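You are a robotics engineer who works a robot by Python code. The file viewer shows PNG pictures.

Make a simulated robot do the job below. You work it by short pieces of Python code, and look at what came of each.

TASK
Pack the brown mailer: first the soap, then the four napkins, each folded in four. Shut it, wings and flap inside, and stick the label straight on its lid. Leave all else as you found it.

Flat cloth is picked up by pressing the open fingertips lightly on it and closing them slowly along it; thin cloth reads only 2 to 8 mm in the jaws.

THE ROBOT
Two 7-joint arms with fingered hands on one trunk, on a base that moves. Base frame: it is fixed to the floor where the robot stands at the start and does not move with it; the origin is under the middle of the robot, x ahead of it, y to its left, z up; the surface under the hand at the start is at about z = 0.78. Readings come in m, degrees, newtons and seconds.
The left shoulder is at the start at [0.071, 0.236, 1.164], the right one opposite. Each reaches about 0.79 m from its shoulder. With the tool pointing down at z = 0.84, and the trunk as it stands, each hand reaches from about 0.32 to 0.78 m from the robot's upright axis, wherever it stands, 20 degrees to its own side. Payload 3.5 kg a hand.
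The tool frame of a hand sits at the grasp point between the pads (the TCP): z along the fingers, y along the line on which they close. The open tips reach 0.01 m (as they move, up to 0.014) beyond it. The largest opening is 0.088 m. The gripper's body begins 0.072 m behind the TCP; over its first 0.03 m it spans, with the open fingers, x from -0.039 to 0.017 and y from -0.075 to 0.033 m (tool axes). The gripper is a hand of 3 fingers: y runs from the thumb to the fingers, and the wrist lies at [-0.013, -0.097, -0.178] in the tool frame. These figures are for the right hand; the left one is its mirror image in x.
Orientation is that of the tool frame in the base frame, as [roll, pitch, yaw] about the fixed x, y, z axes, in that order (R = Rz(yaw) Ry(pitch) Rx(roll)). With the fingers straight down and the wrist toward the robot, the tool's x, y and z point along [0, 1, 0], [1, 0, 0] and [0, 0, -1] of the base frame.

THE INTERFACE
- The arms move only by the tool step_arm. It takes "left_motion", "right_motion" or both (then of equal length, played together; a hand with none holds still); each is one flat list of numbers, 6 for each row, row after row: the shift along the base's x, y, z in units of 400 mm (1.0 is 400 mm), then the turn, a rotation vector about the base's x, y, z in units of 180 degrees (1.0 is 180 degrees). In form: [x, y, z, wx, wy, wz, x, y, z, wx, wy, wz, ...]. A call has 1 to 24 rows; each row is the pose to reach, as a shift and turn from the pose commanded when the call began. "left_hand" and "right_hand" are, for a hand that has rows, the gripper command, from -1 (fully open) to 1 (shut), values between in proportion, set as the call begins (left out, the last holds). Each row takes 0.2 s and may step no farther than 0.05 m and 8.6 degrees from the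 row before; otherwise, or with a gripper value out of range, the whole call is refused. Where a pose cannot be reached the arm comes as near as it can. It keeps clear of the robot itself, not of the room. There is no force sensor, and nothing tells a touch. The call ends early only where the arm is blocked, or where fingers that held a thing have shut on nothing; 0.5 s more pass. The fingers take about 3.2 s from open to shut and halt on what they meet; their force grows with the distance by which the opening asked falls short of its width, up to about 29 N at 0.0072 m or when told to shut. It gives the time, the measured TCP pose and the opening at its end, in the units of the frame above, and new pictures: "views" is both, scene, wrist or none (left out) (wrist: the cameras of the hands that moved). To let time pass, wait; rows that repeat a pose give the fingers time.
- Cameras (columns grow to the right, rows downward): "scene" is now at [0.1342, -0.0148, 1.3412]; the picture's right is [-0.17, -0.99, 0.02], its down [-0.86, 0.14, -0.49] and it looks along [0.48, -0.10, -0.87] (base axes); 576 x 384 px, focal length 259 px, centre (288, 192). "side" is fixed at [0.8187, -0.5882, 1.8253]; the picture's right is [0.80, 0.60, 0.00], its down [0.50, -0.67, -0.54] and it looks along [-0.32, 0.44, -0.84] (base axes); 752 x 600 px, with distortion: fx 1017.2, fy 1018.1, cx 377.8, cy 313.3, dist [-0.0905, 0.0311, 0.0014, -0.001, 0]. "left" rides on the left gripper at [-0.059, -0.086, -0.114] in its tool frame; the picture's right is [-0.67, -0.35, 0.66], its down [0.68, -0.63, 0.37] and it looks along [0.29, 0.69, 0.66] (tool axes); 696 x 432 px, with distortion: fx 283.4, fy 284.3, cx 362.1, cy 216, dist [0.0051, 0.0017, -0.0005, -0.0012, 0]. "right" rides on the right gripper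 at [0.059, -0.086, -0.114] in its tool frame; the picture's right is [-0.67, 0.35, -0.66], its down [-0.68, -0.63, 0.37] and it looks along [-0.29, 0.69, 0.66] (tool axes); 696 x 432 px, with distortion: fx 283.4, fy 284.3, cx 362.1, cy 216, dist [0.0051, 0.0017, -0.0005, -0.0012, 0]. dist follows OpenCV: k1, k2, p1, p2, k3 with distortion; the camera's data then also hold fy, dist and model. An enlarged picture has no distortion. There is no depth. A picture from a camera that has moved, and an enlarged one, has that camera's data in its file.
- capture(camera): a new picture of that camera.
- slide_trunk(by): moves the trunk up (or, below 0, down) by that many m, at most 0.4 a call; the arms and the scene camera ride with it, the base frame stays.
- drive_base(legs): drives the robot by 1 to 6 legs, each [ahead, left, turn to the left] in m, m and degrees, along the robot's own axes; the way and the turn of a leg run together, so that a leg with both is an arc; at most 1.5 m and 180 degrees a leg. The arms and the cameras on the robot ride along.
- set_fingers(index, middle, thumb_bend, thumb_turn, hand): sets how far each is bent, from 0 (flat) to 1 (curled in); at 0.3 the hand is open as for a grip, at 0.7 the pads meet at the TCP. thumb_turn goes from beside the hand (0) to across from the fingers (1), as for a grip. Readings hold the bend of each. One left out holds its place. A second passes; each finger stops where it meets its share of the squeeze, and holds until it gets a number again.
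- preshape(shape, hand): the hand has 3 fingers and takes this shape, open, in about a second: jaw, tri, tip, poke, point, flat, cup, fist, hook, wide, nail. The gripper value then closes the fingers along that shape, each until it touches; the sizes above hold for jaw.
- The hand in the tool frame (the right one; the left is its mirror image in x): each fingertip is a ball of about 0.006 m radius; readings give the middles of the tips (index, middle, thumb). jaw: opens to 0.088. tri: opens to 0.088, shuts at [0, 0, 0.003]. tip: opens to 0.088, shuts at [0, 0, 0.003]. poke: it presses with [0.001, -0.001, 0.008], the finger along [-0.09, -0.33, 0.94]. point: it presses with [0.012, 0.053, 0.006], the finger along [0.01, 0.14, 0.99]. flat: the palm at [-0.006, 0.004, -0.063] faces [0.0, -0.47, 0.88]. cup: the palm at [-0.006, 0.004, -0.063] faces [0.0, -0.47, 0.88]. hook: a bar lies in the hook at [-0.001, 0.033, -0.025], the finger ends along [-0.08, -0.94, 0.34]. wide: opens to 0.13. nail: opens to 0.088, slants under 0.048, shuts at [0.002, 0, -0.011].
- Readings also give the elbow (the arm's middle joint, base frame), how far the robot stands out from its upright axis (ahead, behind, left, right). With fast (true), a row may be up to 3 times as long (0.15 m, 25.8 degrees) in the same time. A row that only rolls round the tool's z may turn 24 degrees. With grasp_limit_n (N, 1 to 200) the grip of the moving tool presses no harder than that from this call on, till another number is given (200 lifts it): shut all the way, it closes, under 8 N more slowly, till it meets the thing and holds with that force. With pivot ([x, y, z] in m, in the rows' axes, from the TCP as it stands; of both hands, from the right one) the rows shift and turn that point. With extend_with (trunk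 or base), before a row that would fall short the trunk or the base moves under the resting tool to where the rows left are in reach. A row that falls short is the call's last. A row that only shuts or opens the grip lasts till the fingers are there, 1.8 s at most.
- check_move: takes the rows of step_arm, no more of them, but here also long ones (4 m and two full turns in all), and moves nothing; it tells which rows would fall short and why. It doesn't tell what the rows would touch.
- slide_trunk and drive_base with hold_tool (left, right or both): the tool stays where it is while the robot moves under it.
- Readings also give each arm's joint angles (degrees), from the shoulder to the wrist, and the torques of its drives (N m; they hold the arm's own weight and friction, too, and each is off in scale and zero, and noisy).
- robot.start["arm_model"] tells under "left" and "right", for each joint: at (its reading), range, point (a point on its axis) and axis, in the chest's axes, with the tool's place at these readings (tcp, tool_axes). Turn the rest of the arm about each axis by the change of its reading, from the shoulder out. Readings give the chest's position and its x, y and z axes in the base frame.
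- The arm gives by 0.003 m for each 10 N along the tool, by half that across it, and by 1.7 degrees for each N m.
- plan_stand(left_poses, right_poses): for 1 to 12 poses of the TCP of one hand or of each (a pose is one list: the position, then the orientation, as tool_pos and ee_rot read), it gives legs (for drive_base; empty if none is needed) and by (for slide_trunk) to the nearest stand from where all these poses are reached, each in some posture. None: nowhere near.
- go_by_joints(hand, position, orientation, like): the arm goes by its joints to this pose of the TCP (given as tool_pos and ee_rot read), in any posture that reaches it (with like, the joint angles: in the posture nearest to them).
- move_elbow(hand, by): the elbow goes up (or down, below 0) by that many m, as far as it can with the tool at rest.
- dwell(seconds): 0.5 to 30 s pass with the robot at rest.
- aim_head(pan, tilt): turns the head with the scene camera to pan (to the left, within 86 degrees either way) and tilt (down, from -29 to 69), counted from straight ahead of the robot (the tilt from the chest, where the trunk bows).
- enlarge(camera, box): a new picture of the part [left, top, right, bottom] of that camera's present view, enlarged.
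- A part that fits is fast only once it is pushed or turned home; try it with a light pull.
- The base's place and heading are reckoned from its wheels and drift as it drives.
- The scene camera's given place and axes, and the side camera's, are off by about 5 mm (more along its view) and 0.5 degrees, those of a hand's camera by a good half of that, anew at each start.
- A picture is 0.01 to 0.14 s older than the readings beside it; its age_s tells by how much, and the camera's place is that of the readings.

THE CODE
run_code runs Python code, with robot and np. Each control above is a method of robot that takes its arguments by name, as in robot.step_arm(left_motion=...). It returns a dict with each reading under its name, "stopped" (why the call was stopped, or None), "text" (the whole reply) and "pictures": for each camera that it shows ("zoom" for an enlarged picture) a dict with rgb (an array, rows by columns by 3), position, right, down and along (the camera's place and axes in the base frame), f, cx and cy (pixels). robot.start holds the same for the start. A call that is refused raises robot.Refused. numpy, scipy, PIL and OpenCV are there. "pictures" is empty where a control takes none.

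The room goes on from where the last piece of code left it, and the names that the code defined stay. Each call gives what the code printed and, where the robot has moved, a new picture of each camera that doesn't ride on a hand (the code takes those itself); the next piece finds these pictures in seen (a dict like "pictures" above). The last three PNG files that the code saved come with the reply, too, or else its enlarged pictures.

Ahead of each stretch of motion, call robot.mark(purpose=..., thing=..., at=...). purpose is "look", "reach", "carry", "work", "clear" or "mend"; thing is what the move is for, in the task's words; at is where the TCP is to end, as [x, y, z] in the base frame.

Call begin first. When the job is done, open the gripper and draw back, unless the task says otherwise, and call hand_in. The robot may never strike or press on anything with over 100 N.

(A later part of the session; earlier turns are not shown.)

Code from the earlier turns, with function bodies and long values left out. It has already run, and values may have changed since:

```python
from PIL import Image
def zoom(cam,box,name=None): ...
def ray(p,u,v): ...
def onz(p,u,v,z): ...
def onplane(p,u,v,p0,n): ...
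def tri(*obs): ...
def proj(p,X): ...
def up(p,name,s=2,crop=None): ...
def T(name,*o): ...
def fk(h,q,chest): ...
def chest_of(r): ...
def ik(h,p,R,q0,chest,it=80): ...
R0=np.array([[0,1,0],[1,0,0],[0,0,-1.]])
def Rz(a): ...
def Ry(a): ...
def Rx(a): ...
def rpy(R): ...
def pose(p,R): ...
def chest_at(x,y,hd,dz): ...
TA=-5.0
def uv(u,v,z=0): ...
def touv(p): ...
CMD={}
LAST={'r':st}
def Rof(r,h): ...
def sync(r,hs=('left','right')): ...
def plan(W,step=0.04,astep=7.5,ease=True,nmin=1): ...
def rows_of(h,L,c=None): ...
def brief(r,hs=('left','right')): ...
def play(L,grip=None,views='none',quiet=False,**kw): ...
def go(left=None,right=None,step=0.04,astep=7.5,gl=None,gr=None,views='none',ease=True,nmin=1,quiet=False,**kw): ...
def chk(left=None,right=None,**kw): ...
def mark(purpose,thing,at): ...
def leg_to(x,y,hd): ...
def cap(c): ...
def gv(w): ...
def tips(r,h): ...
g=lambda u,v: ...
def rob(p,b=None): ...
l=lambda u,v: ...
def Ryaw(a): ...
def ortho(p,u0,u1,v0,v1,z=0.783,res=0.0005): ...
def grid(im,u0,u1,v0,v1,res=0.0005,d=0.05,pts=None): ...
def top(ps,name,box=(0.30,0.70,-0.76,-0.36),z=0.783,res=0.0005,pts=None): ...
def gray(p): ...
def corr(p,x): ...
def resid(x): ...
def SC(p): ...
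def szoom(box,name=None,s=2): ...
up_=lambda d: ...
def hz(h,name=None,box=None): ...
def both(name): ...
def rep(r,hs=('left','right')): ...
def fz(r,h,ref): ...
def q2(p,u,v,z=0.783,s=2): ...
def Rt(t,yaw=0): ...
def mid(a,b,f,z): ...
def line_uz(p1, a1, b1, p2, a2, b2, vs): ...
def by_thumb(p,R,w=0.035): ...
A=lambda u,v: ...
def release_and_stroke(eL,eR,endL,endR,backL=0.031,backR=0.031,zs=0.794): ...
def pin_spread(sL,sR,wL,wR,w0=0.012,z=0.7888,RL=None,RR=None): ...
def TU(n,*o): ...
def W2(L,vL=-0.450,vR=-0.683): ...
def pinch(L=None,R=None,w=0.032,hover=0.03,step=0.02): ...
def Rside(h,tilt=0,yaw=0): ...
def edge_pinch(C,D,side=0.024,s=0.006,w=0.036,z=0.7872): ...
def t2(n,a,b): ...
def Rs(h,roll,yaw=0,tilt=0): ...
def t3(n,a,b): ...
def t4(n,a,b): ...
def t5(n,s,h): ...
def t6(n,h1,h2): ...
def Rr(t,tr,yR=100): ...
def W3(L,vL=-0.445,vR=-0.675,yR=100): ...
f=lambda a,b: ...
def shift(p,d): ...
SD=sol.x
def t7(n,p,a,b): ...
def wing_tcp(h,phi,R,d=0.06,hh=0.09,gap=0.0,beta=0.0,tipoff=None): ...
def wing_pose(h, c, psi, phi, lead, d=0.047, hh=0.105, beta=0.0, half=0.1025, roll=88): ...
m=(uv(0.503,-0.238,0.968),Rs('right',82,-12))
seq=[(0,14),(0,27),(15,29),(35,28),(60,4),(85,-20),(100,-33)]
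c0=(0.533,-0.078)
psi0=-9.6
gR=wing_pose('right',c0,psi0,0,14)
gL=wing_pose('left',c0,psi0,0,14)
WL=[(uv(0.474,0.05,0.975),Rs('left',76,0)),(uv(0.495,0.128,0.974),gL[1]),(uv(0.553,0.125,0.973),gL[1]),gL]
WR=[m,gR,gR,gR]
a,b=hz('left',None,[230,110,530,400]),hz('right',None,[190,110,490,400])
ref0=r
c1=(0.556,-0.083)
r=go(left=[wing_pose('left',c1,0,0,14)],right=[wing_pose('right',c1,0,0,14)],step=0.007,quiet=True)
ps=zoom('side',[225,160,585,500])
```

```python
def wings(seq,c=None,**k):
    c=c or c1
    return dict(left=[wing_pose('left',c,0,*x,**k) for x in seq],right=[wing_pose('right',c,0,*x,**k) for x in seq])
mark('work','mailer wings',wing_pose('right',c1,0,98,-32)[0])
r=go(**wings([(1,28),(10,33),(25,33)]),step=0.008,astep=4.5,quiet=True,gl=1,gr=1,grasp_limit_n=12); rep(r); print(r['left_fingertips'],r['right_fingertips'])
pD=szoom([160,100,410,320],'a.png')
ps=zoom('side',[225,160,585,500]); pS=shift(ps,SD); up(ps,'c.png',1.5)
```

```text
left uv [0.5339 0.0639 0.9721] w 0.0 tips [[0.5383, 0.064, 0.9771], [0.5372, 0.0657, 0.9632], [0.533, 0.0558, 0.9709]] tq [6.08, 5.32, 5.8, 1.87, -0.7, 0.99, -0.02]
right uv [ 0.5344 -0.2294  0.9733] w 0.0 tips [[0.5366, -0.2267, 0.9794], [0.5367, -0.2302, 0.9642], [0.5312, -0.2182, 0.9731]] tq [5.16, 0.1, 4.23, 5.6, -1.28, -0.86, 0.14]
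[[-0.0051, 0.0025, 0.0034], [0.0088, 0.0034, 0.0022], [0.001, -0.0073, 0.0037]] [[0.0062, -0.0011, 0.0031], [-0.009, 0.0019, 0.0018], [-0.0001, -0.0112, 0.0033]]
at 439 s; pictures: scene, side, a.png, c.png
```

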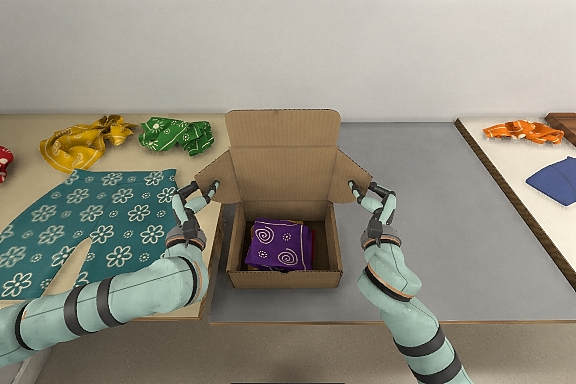

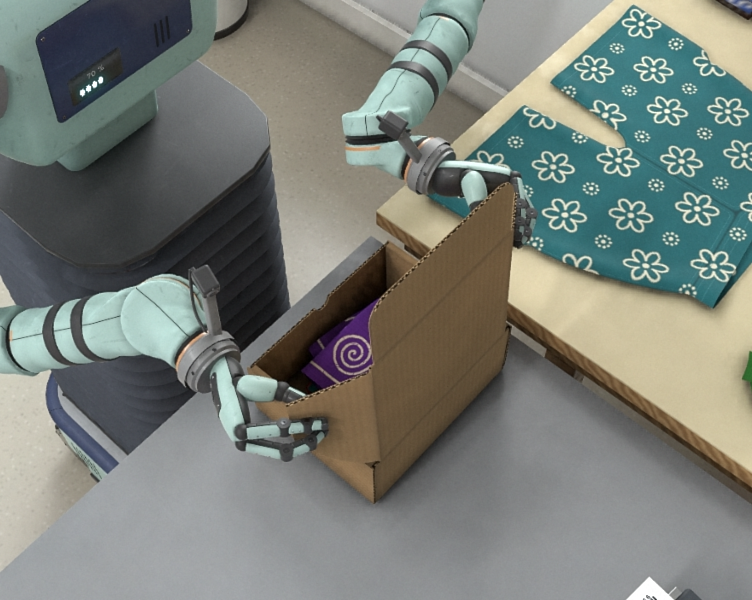

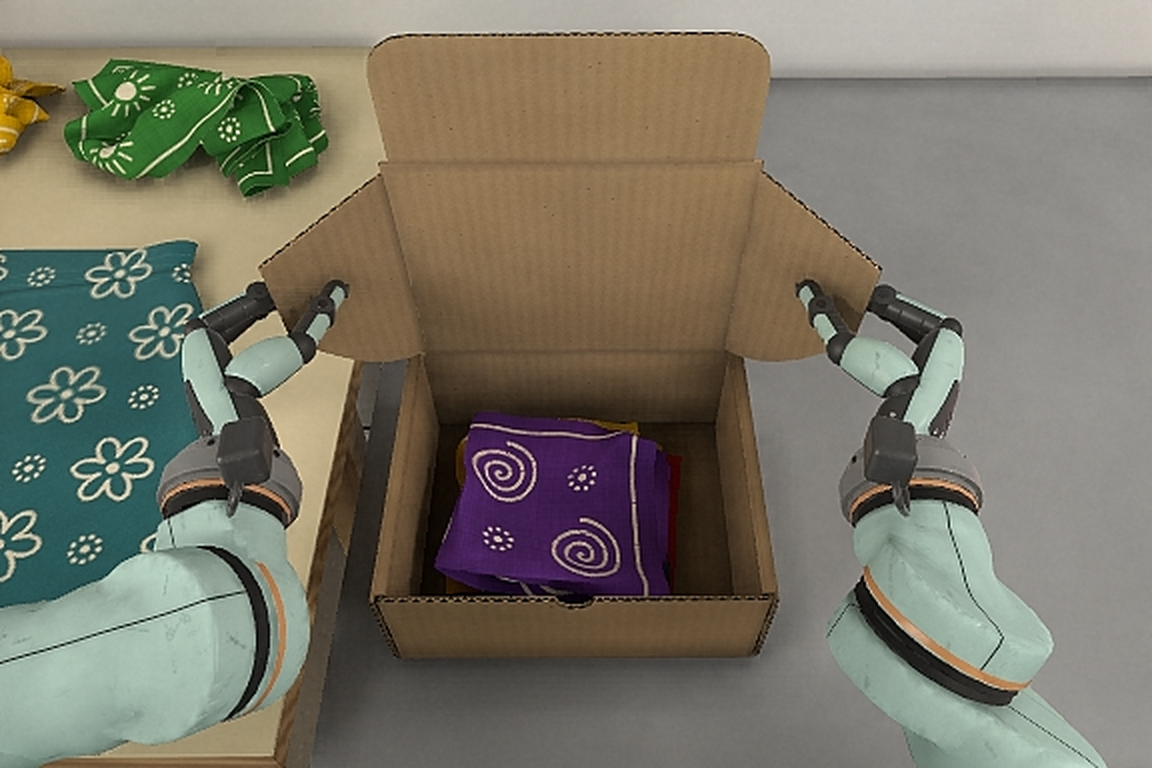

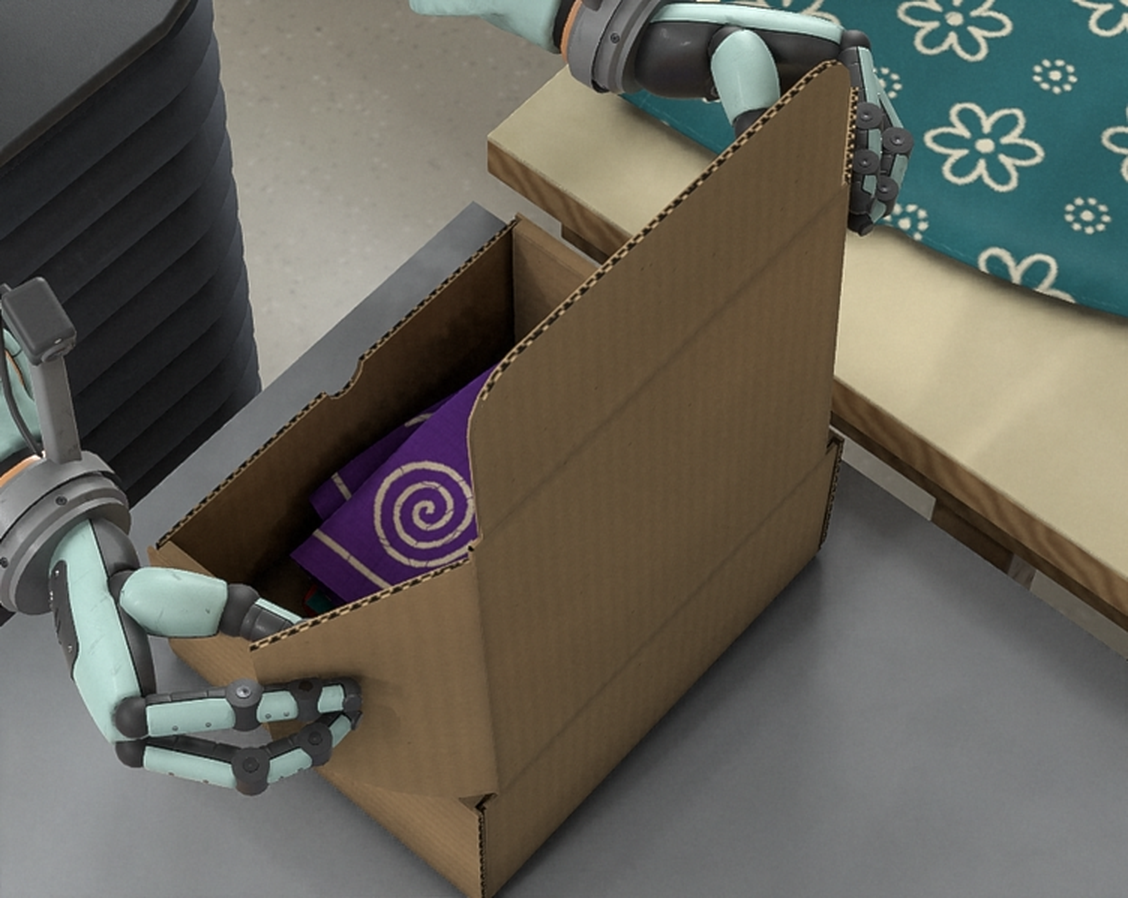

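```python
print('bottom',q2(pD,396,658,0.781),q2(pD,759,655,0.781),'rim',q2(pD,370,600,0.869),q2(pD,778,597,0.869),q2(pD,743,357,0.869))
t7('wingR tip',pD,(882,269),(251,652)); t7('lid top R',pD,(763,161),(470,549)); t7('rim BR',pD,(743,357),(481,812)); t7('flap R',pD,(735,33),(497,375))
print('wL',q2(pD,259,267,1.003),'wR',q2(pD,882,269,1.003),'tL',q2(pD,379,162,1.043),'tR',q2(pD,763,161,1.043))
print(fz(LAST['r'],'left',ref0),fz(LAST['r'],'right',ref0))
```

```text
bottom [0.3899 0.0281 0.781 ] [ 0.3925 -0.2029  0.781 ] rim [0.3895 0.0292 0.869 ] [ 0.3921 -0.2003  0.869 ] [ 0.5653 -0.2001  0.869 ]
wingR tip [ 0.5141 -0.2512  1.0079] [0.0013, 0.0013]
lid top R [ 0.5581 -0.1861  1.0458] [0.0003, 0.0003]
rim BR [ 0.5701 -0.1988  0.8648] [0.0026, 0.0026]
flap R [ 0.5526 -0.1626  1.1243] [0.003, 0.003]
wL [0.5189 0.0864 1.003 ] wR [ 0.5197 -0.2523  1.003 ] tL [0.5592 0.0207 1.043 ] tR [ 0.5618 -0.1867  1.043 ]
[ 0.2 -2.1  2.1] [-0.9  4.6 -2.2]
at 439 s; pictures: none, as the robot has not moved
```

```python
c2=(0.5715,-0.083)
W=wings([(52,10),(70,-7),(88,-24),(100,-35)],c2,d=0.048,beta=2.0)
r=chk(**W)
if 'fall short' not in r['text']:
    r=go(**W,step=0.008,quiet=True); rep(r); print(r['left_fingertips'],r['right_fingertips']); print(fz(r,'left',ref0),fz(r,'right',ref0)); brief(r)
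    pD=szoom([180,100,390,300],'a.png')
    ps=zoom('side',[225,160,585,520]); pS=shift(ps,SD); up(ps,'c.png',1.5)
    a,b=cap('left'),cap('right'); Image.fromarray(np.hstack([a['rgb'],b['rgb']])).save('b.png')
```

```text
3 rows; ['every row is in reach']
left uv [0.517  0.0196 0.9711] w 0.0006 tips [[0.5238, 0.0232, 0.9762], [0.5232, 0.0254, 0.9621], [0.5167, 0.0143, 0.9718]] tq [8.35, -4.15, -0.58, 4.96, 1.07, -2.26, -0.31]
right uv [ 0.5174 -0.1858  0.9718] w 0.0 tips [[0.5226, -0.1873, 0.9796], [0.5207, -0.1901, 0.9639], [0.515, -0.1779, 0.9738]] tq [8.01, -6.25, -7.79, 3.89, 1.22, 3.28, -0.15]
[[-0.005, 0.0061, 0.0048], [0.0091, 0.0076, 0.0035], [-0.0008, -0.005, 0.0019]] [[0.0078, 0.0036, 0.0042], [-0.008, 0.0051, 0.0014], [0.0021, -0.0082, 0.001]]
[ 1.  24.4  3.9] [  1.2 -22.4  -2.4]
left [0.5167, -0.0255, 0.9711] [106.4, 89.0, 77.8] w 0.0006 q [31.1, 31.7, -56.8, 122.5, 93.4, 107.2, -48.8] elb [0.247, 0.251, 0.914]
right [0.4992, -0.2302, 0.9718] [113.9, -89.0, 84.5] w 0.0 q [5.2, -1.2, -31.5, 119.5, -52.0, -60.2, 158.6] elb [0.062, -0.316, 0.851]
at 441 s; pictures: scene, side, a.png, c.png, b.png
```

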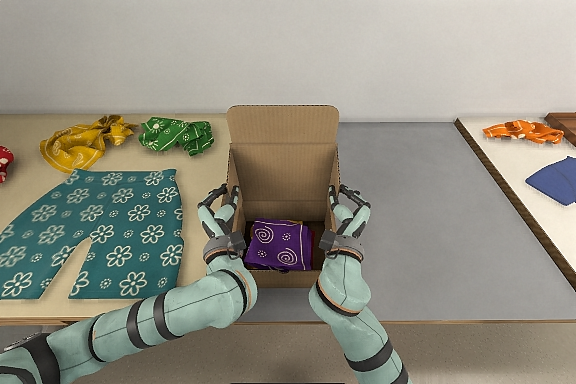

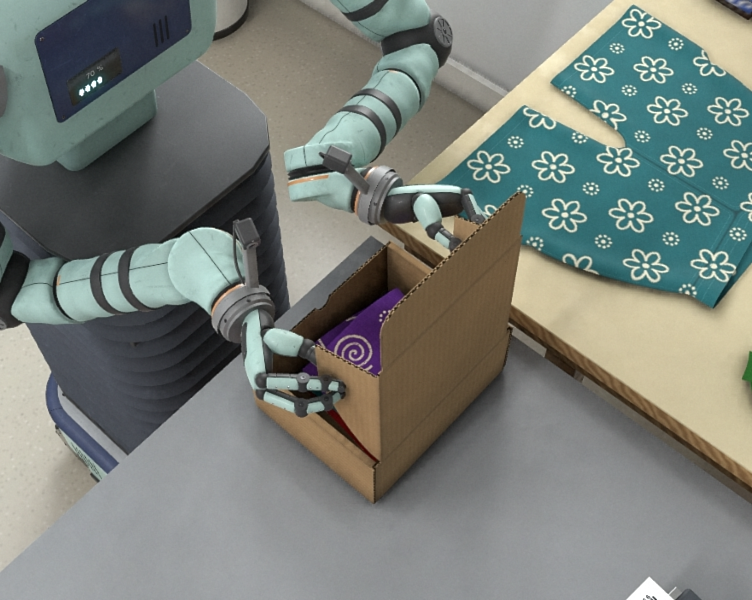

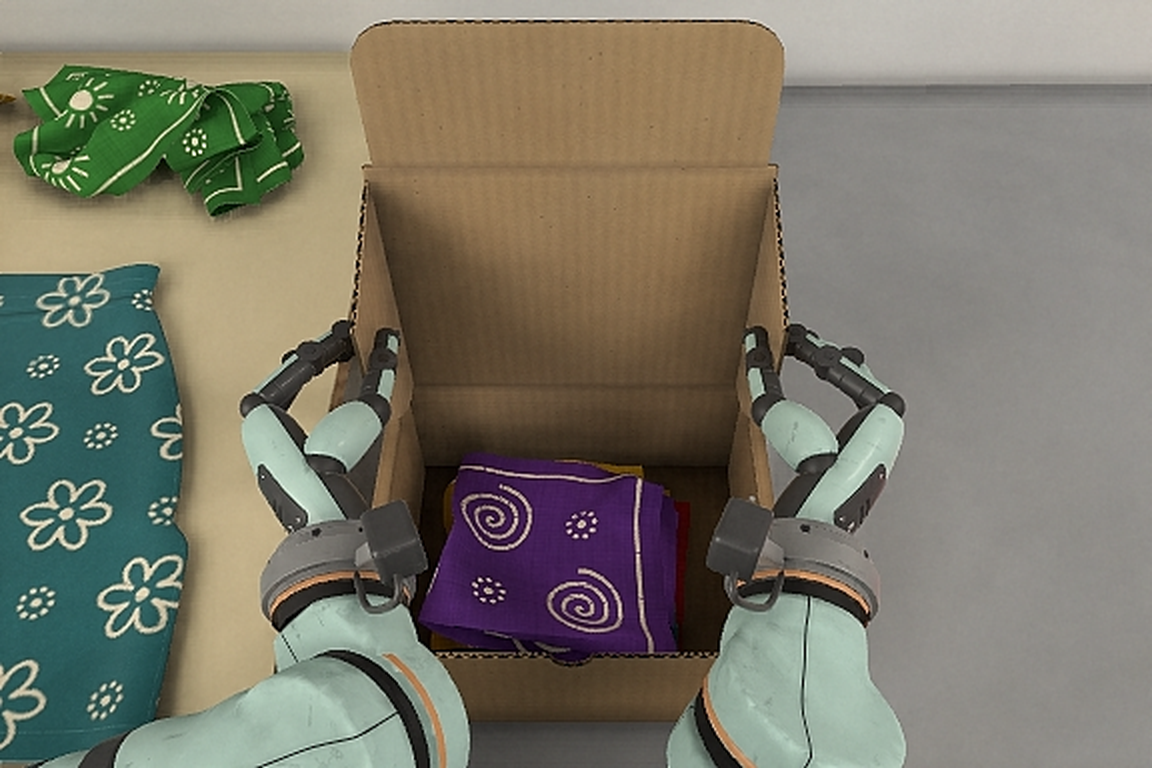

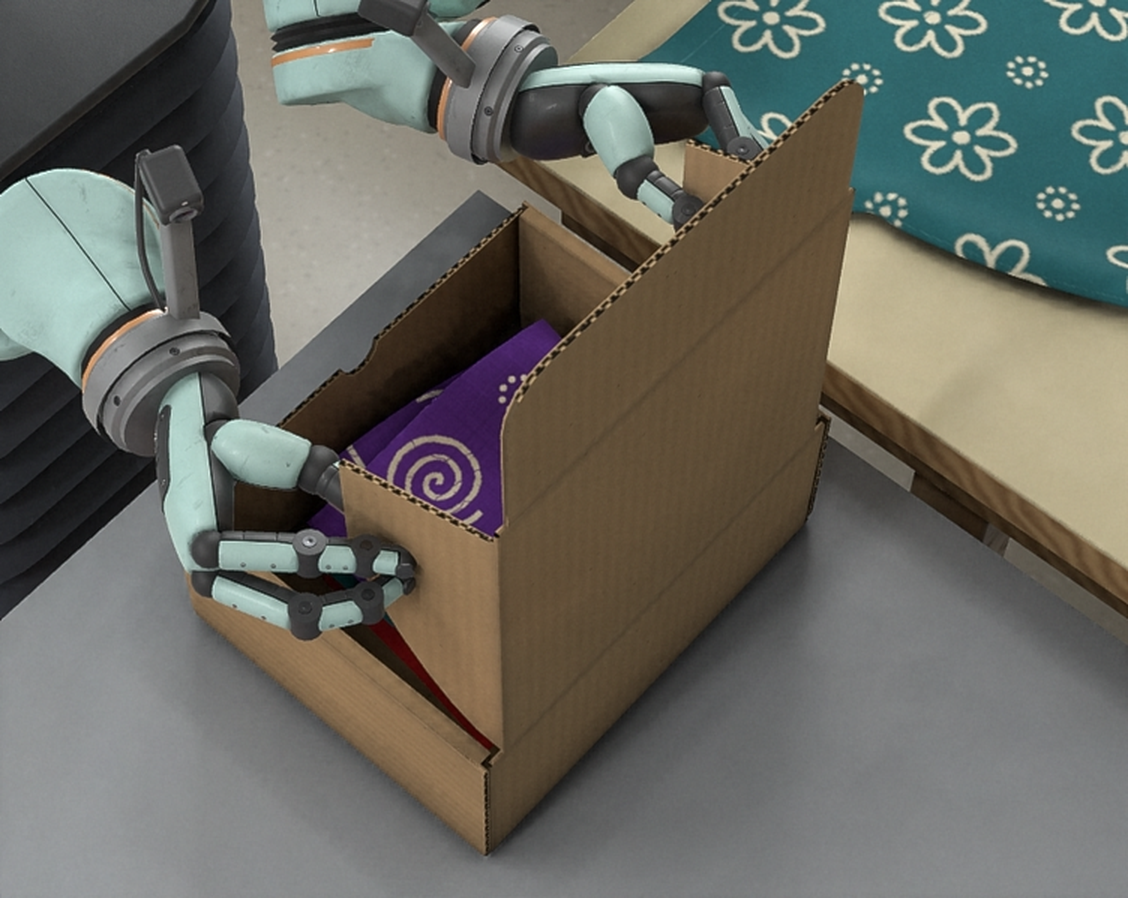

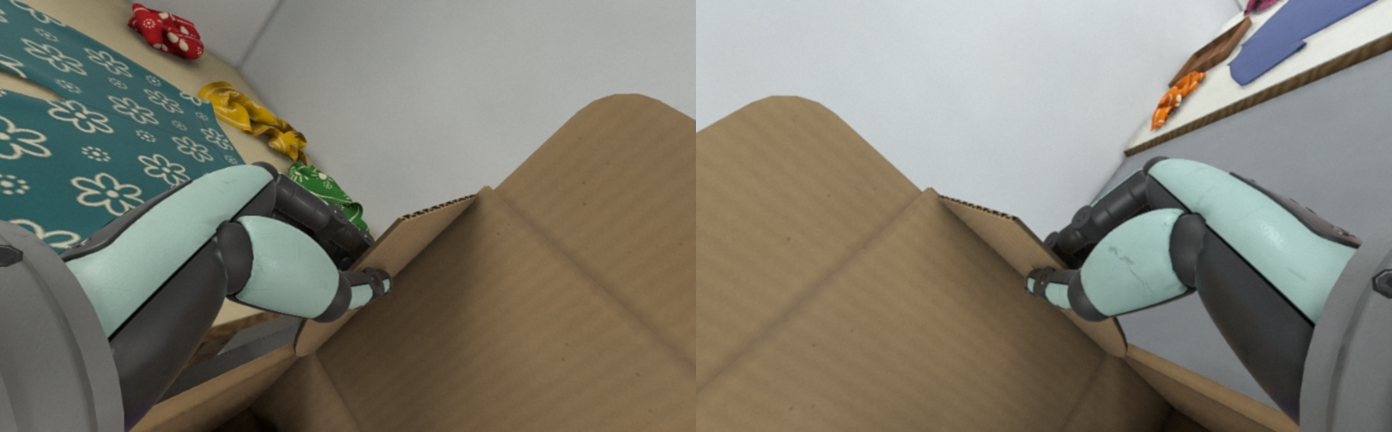

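```python
r=go(**wings([(92,-27)],c2,d=0.049,beta=2.0),quiet=True); rep(r); print(fz(r,'left',ref0),fz(r,'right',ref0)); print(touv(CMD['left'][0]),touv(CMD['right'][0]))
pD=szoom([205,130,365,237],'a.png')
ps=zoom('side',[280,300,460,510]); pS=shift(ps,SD); up(ps,'c.png',1.5)
a,b=zoom('left',[230,240,470,420]),zoom('right',[254,240,494,420]); Image.fromarray(np.hstack([a['rgb'],b['rgb']])).save('b.png')
```

```text
left uv [0.5163 0.0237 0.971 ] w 0.0 tips [[0.5223, 0.0278, 0.9758], [0.5225, 0.0296, 0.9618], [0.5151, 0.0172, 0.9714]] tq [8.02, -0.97, 1.69, 5.13, 0.3, -1.33, -0.23]
right uv [ 0.5168 -0.1894  0.9716] w 0.0009 tips [[0.5215, -0.1916, 0.9771], [0.5206, -0.1926, 0.9636], [0.5149, -0.1805, 0.9729]] tq [5.83, -4.09, -4.23, 5.15, 0.52, 1.87, -0.13]
[ 3.8 15.1  1.4] [  6.1 -12.7  -1.9]
[0.5166 0.02   0.9713] [ 0.5166 -0.186   0.9713]
at 442 s; pictures: scene, side, a.png, c.png, b.png
```

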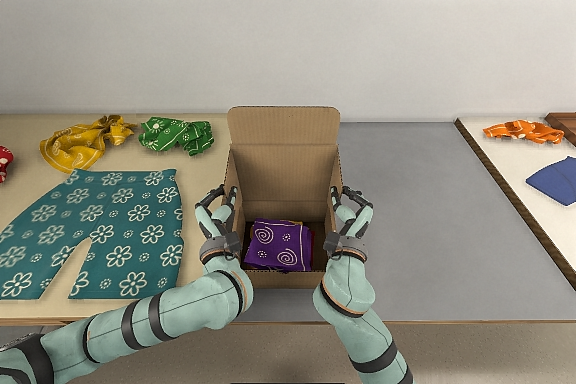

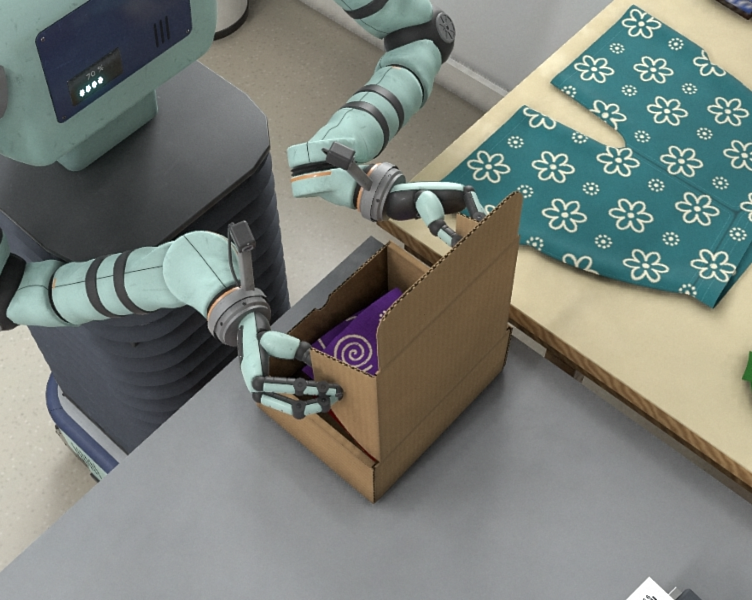

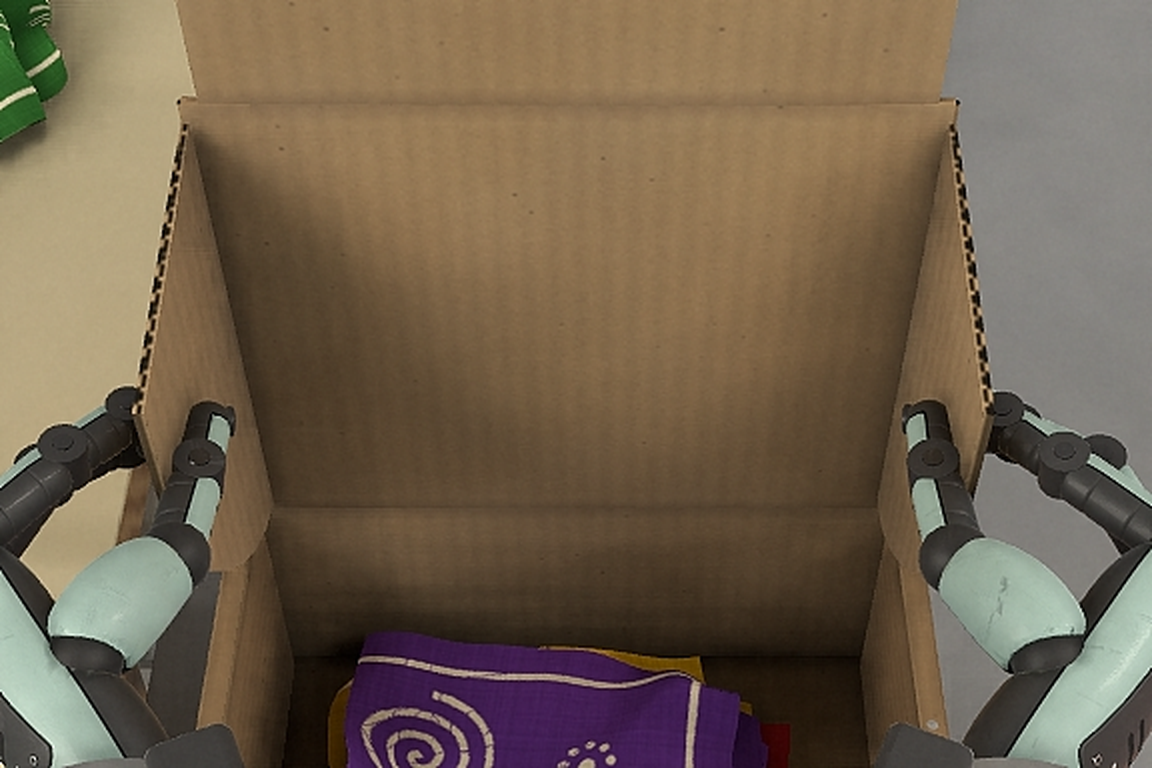

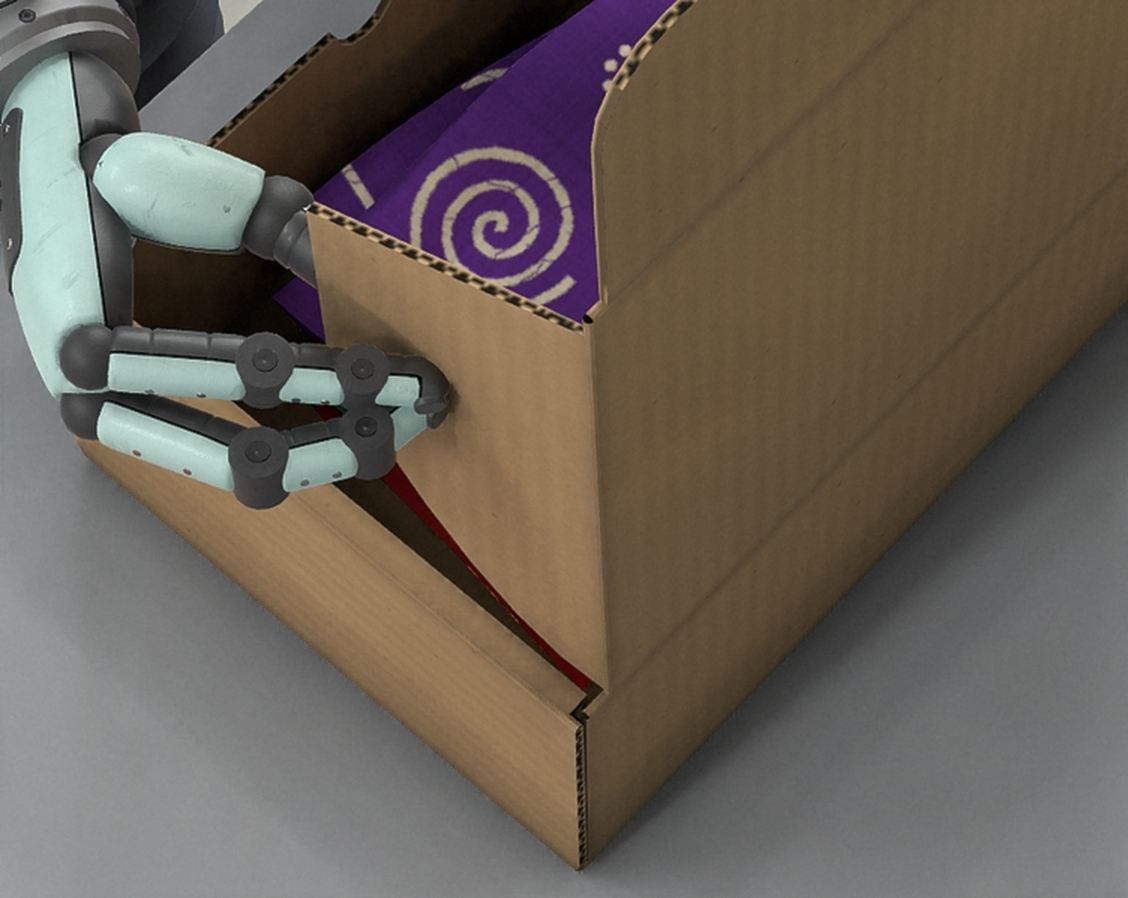

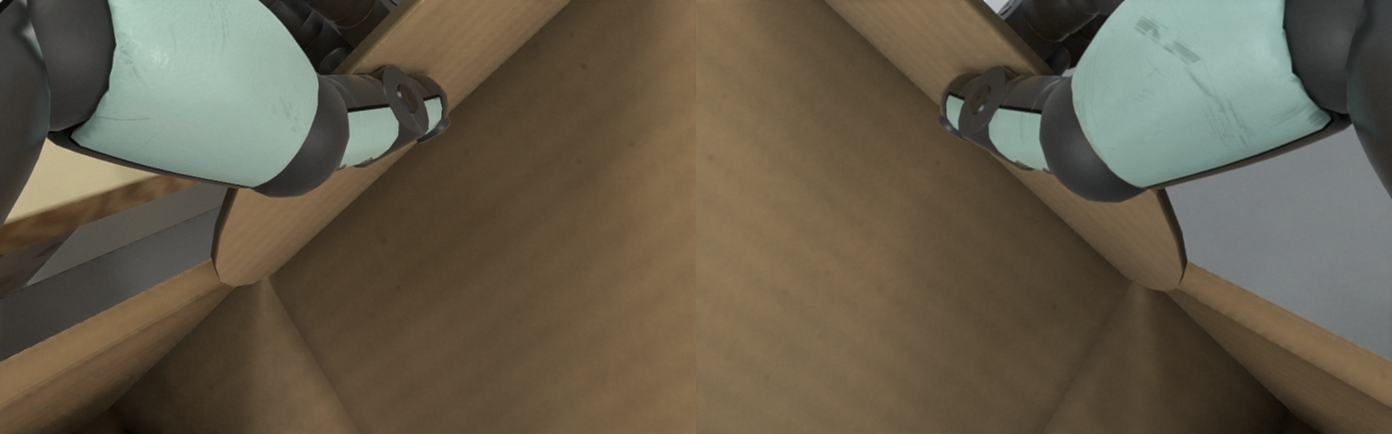

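```python
W=wings([(92,-20)],c2,d=0.049,beta=2.0)
r=chk(**W)
if 'fall short' not in r['text']:
    r=go(**W,nmin=2,quiet=True); rep(r); print(fz(r,'left',ref0),fz(r,'right',ref0)); print(r['left_fingertips'],r['right_fingertips'],r['left_bend'],r['right_bend']); brief(r)
    pD=szoom([205,130,365,237],'a.png')
```

```text
1 rows; ['every row is in reach']
left uv [0.5161 0.0229 0.9701] w 0.0 tips [[0.5208, 0.0248, 0.9809], [0.5193, 0.0258, 0.9599], [0.5171, 0.0146, 0.972]] tq [7.91, -1.88, 2.17, 5.47, -0.45, -1.26, -0.22]
right uv [ 0.5169 -0.1875  0.9712] w 0.0 tips [[0.5208, -0.1894, 0.9768], [0.5205, -0.1899, 0.9628], [0.5179, -0.1796, 0.9729]] tq [5.71, -4.85, -2.79, 5.2, 0.08, 1.15, -0.09]
[ 7.5 14.  -1. ] [  6.3 -10.3  -2.6]
[[-0.0108, 0.0034, 0.0038], [0.0102, 0.0037, 0.0023], [-0.002, -0.0076, 0.0034]] [[0.0056, 0.0031, 0.0031], [-0.0084, 0.0033, 0.0028], [0.0018, -0.0072, 0.0033]] [0.69, 0.71, 0.7, 1.0] [0.69, 0.71, 0.69, 1.0]
left [0.5161, -0.0222, 0.9701] [129.7, 89.2, 107.3] w 0.0 q [29.1, 25.9, -54.5, 120.3, 86.4, 112.0, -54.6] elb [0.236, 0.226, 0.898]
right [0.4986, -0.2318, 0.9712] [121.7, -89.4, 70.8] w 0.0 q [6.4, -3.2, -33.3, 117.2, -56.1, -67.7, 164.5] elb [0.069, -0.305, 0.852]
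at 443 s; pictures: scene, side, a.png
```

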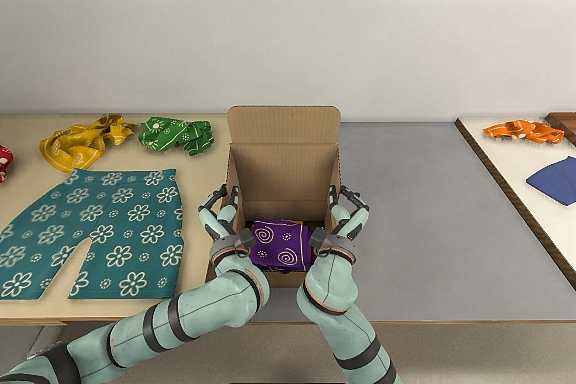

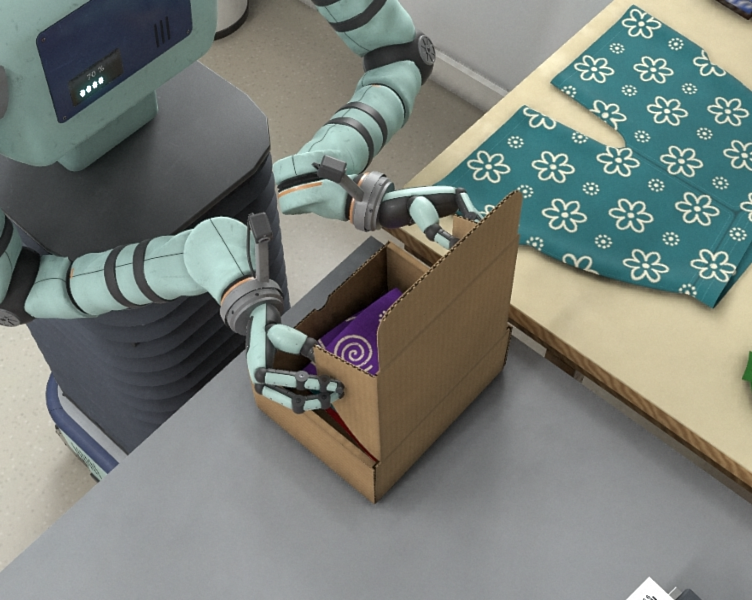

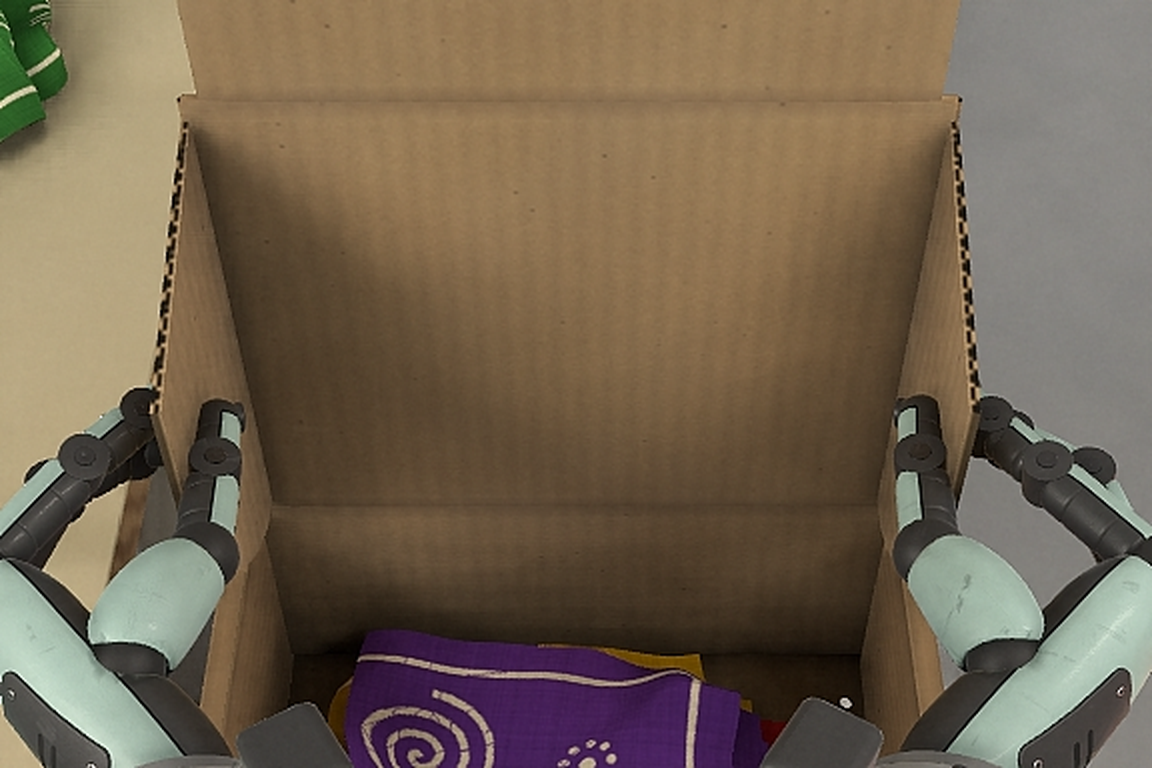

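```python
print('tips',q2(pD,155,411,1.006),q2(pD,977,409,1.006),'lid top',q2(pD,178,97,1.044),q2(pD,962,97,1.044))
print('inner wall at back',q2(pD,266,538,0.869),q2(pD,884,538,0.869),'hinge',q2(pD,272,506,0.868),q2(pD,878,506,0.868))
def wing_pose2(h,c,phi,lead,beta,pitch,d=0.049,hh=0.105):
    p,R=wing_pose(h,c,0,phi,lead,d=d,hh=hh,beta=beta); X=p+R@np.array([0,-0.001,0.003])
    R2=wing_pose(h,c,0,phi,lead,d=d,hh=hh,beta=pitch)[1]
    return X-R2@np.array([0,-0.001,0.003]),R2
seq=[(93,-21,10,4),(92,-21,20,7),(90,-20,33,11)]
W={h:[wing_pose2(h,c2,*x) for x in seq] for h in ('left','right')}
print([touv(w[0]) for w in W['left']])
r=chk(**W)
```

```text
tips [0.4884 0.0203 1.006 ] [ 0.4904 -0.1872  1.006 ] lid top [0.5655 0.0197 1.044 ] [ 0.5673 -0.1873  1.044 ]
inner wall at back [0.5551 0.0178 0.869 ] [ 0.5563 -0.187   0.869 ] hinge [0.5696 0.0176 0.868 ] [ 0.5708 -0.1865  0.868 ]
[array([0.5025, 0.0188, 0.9628]), array([0.4871, 0.0197, 0.9497]), array([0.4708, 0.0215, 0.929 ])]
3 rows; ["right hand would fall short: row 2, 3 (row 2: the arm would meet the robot's body; short by 0.018 m and 3.0 degrees; another posture of the arm reaches the last pose; with extend_with the robot looks for a place from which the rows are in reach)"]
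at 443 s; pictures: scene, side
```

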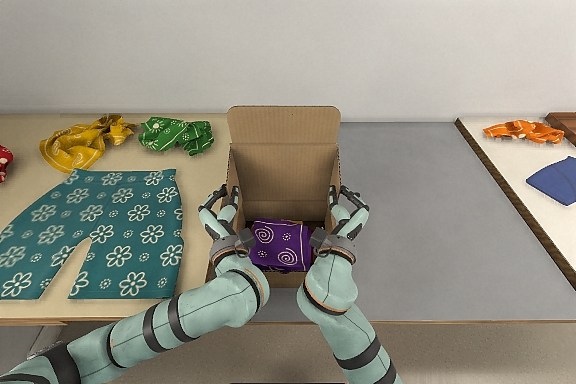

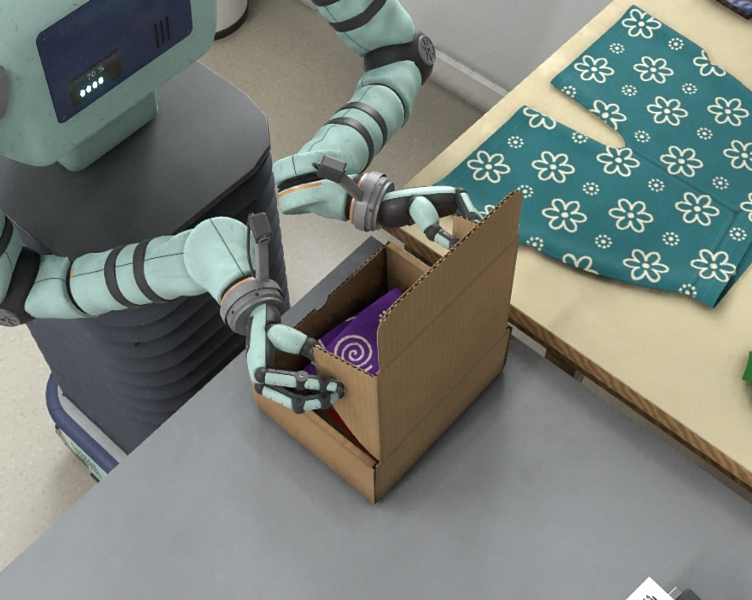

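```python
mark('work','mailer lid',W['right'][-1][0])
r=robot.drive_base(legs=[[-0.09,0,0]],hold_tool='both'); sync(r); print(r['robot x, y, heading'],r['stopped']); rep(r); brief(r)
pD=szoom([215,100,365,240],'a.png')
r=chk(**W)
```

```text
[-0.071, -0.085, -5.0] None
left uv [0.5163 0.0223 0.9712] w 0.0 tips [[0.5216, 0.0255, 0.9759], [0.5206, 0.0263, 0.9621], [0.5158, 0.0155, 0.9706]] tq [9.3, -0.15, 2.97, 4.22, 0.02, -0.73, -0.24]
right uv [ 0.5171 -0.1876  0.9707] w 0.0 tips [[0.521, -0.1896, 0.9763], [0.5208, -0.19, 0.9623], [0.5181, -0.1798, 0.9724]] tq [9.08, -5.31, -2.65, 5.63, -0.02, 1.11, -0.07]
left [0.5163, -0.0228, 0.9712] [112.9, 89.2, 90.5] w 0.0 q [41.4, 26.9, -53.0, 104.4, 100.8, 104.5, -43.1] elb [0.205, 0.221, 0.934]
right [0.4988, -0.232, 0.9707] [121.7, -89.4, 70.8] w 0.0 q [21.1, -4.5, -23.6, 101.4, -52.3, -63.8, 166.0] elb [0.057, -0.294, 0.867]
3 rows; ["right hand would fall short: row 2, 3 (row 2: the arm would meet the robot's body; short by 0.018 m and 3.0 degrees; another posture of the arm reaches the last pose; with extend_with the robot looks for a place from which the rows are in reach)"]
at 446 s; pictures: scene, side, a.png
```

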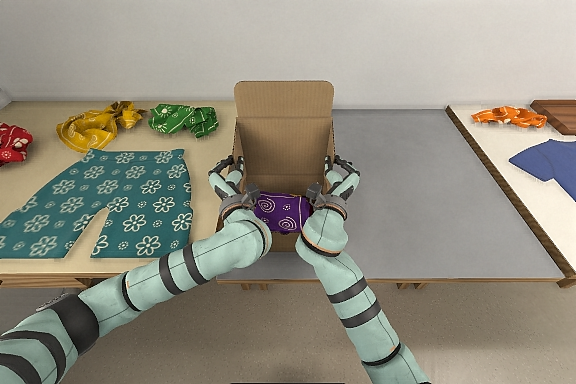

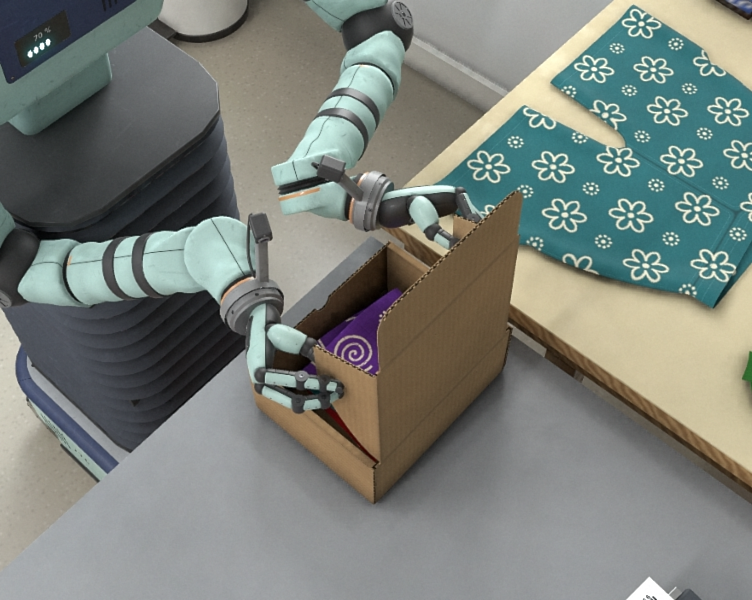

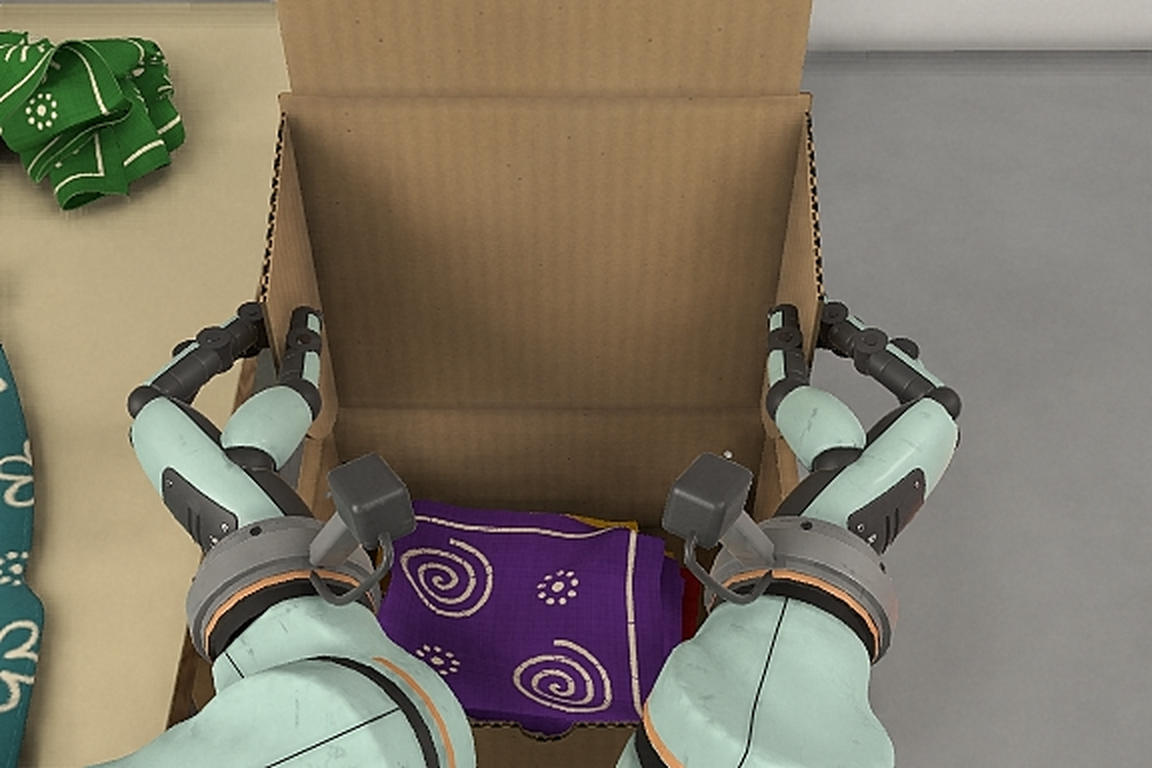

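```python
for pit,lead in [(2,-21),(-3,-21),(2,-25),(-3,-25)]:
    seq=[(93,lead,10,pit),(92,lead,20,pit),(90,lead+1,33,pit)]
    W={h:[wing_pose2(h,c2,*x) for x in seq] for h in ('left','right')}
    print(pit,lead,end=' '); r=chk(**W)
```

```text
2 -21 3 rows; ['every row is in reach']
-3 -21 4 rows; ['every row is in reach']
2 -25 3 rows; ['every row is in reach']
-3 -25 4 rows; ['every row is in reach']
at 446 s; pictures: scene, side
```

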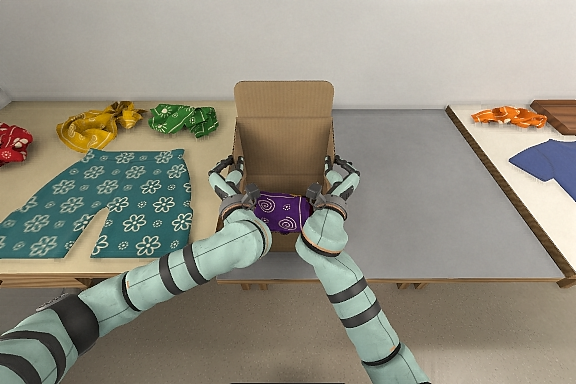

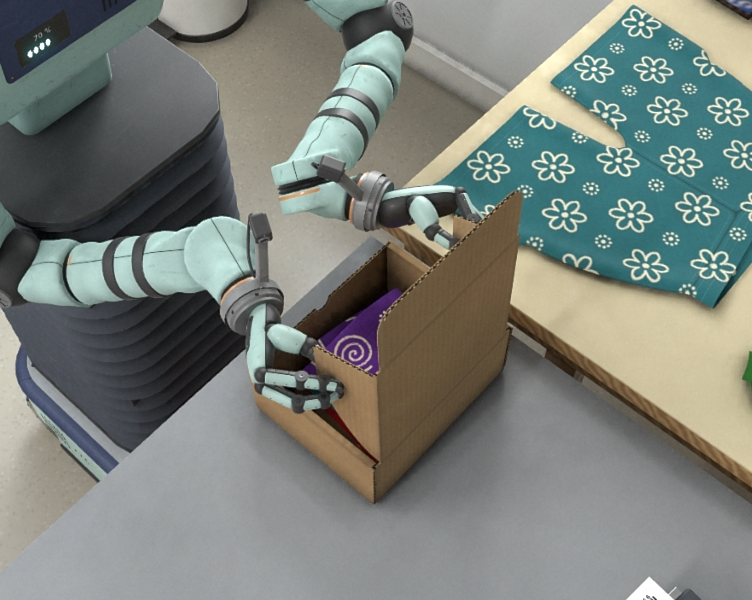

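```python
seq=[(93,-21,10,2),(92.5,-21,19,2)]
W={h:[wing_pose2(h,c2,*x) for x in seq] for h in ('left','right')}
ref1=LAST['r']
r=go(**W,step=0.007,gl=1,gr=1,grasp_limit_n=8,quiet=True); rep(r); print(fz(r,'left',ref1),fz(r,'right',ref1))
pD=szoom([205,90,365,260],'a.png')
ps=zoom('side',[225,160,585,520]); pS=shift(ps,SD); up(ps,'c.png',1.5)
```

```text
left uv [0.4888 0.0194 0.9522] w 0.0 tips [[0.4942, 0.0237, 0.9572], [0.4948, 0.0227, 0.9431], [0.4881, 0.0126, 0.9516]] tq [6.75, -2.24, 0.74, 3.49, 1.01, -0.54, -0.38]
right uv [ 0.4879 -0.1857  0.953 ] w 0.0 tips [[0.4927, -0.1883, 0.9574], [0.4912, -0.1889, 0.9428], [0.488, -0.1776, 0.953]] tq [7.92, -4.43, -2.52, 4.84, 0.23, 1.27, -0.11]
[1.2 3.9 5.6] [0.1 0.7 2.2]
at 448 s; pictures: scene, side, a.png, c.png
```

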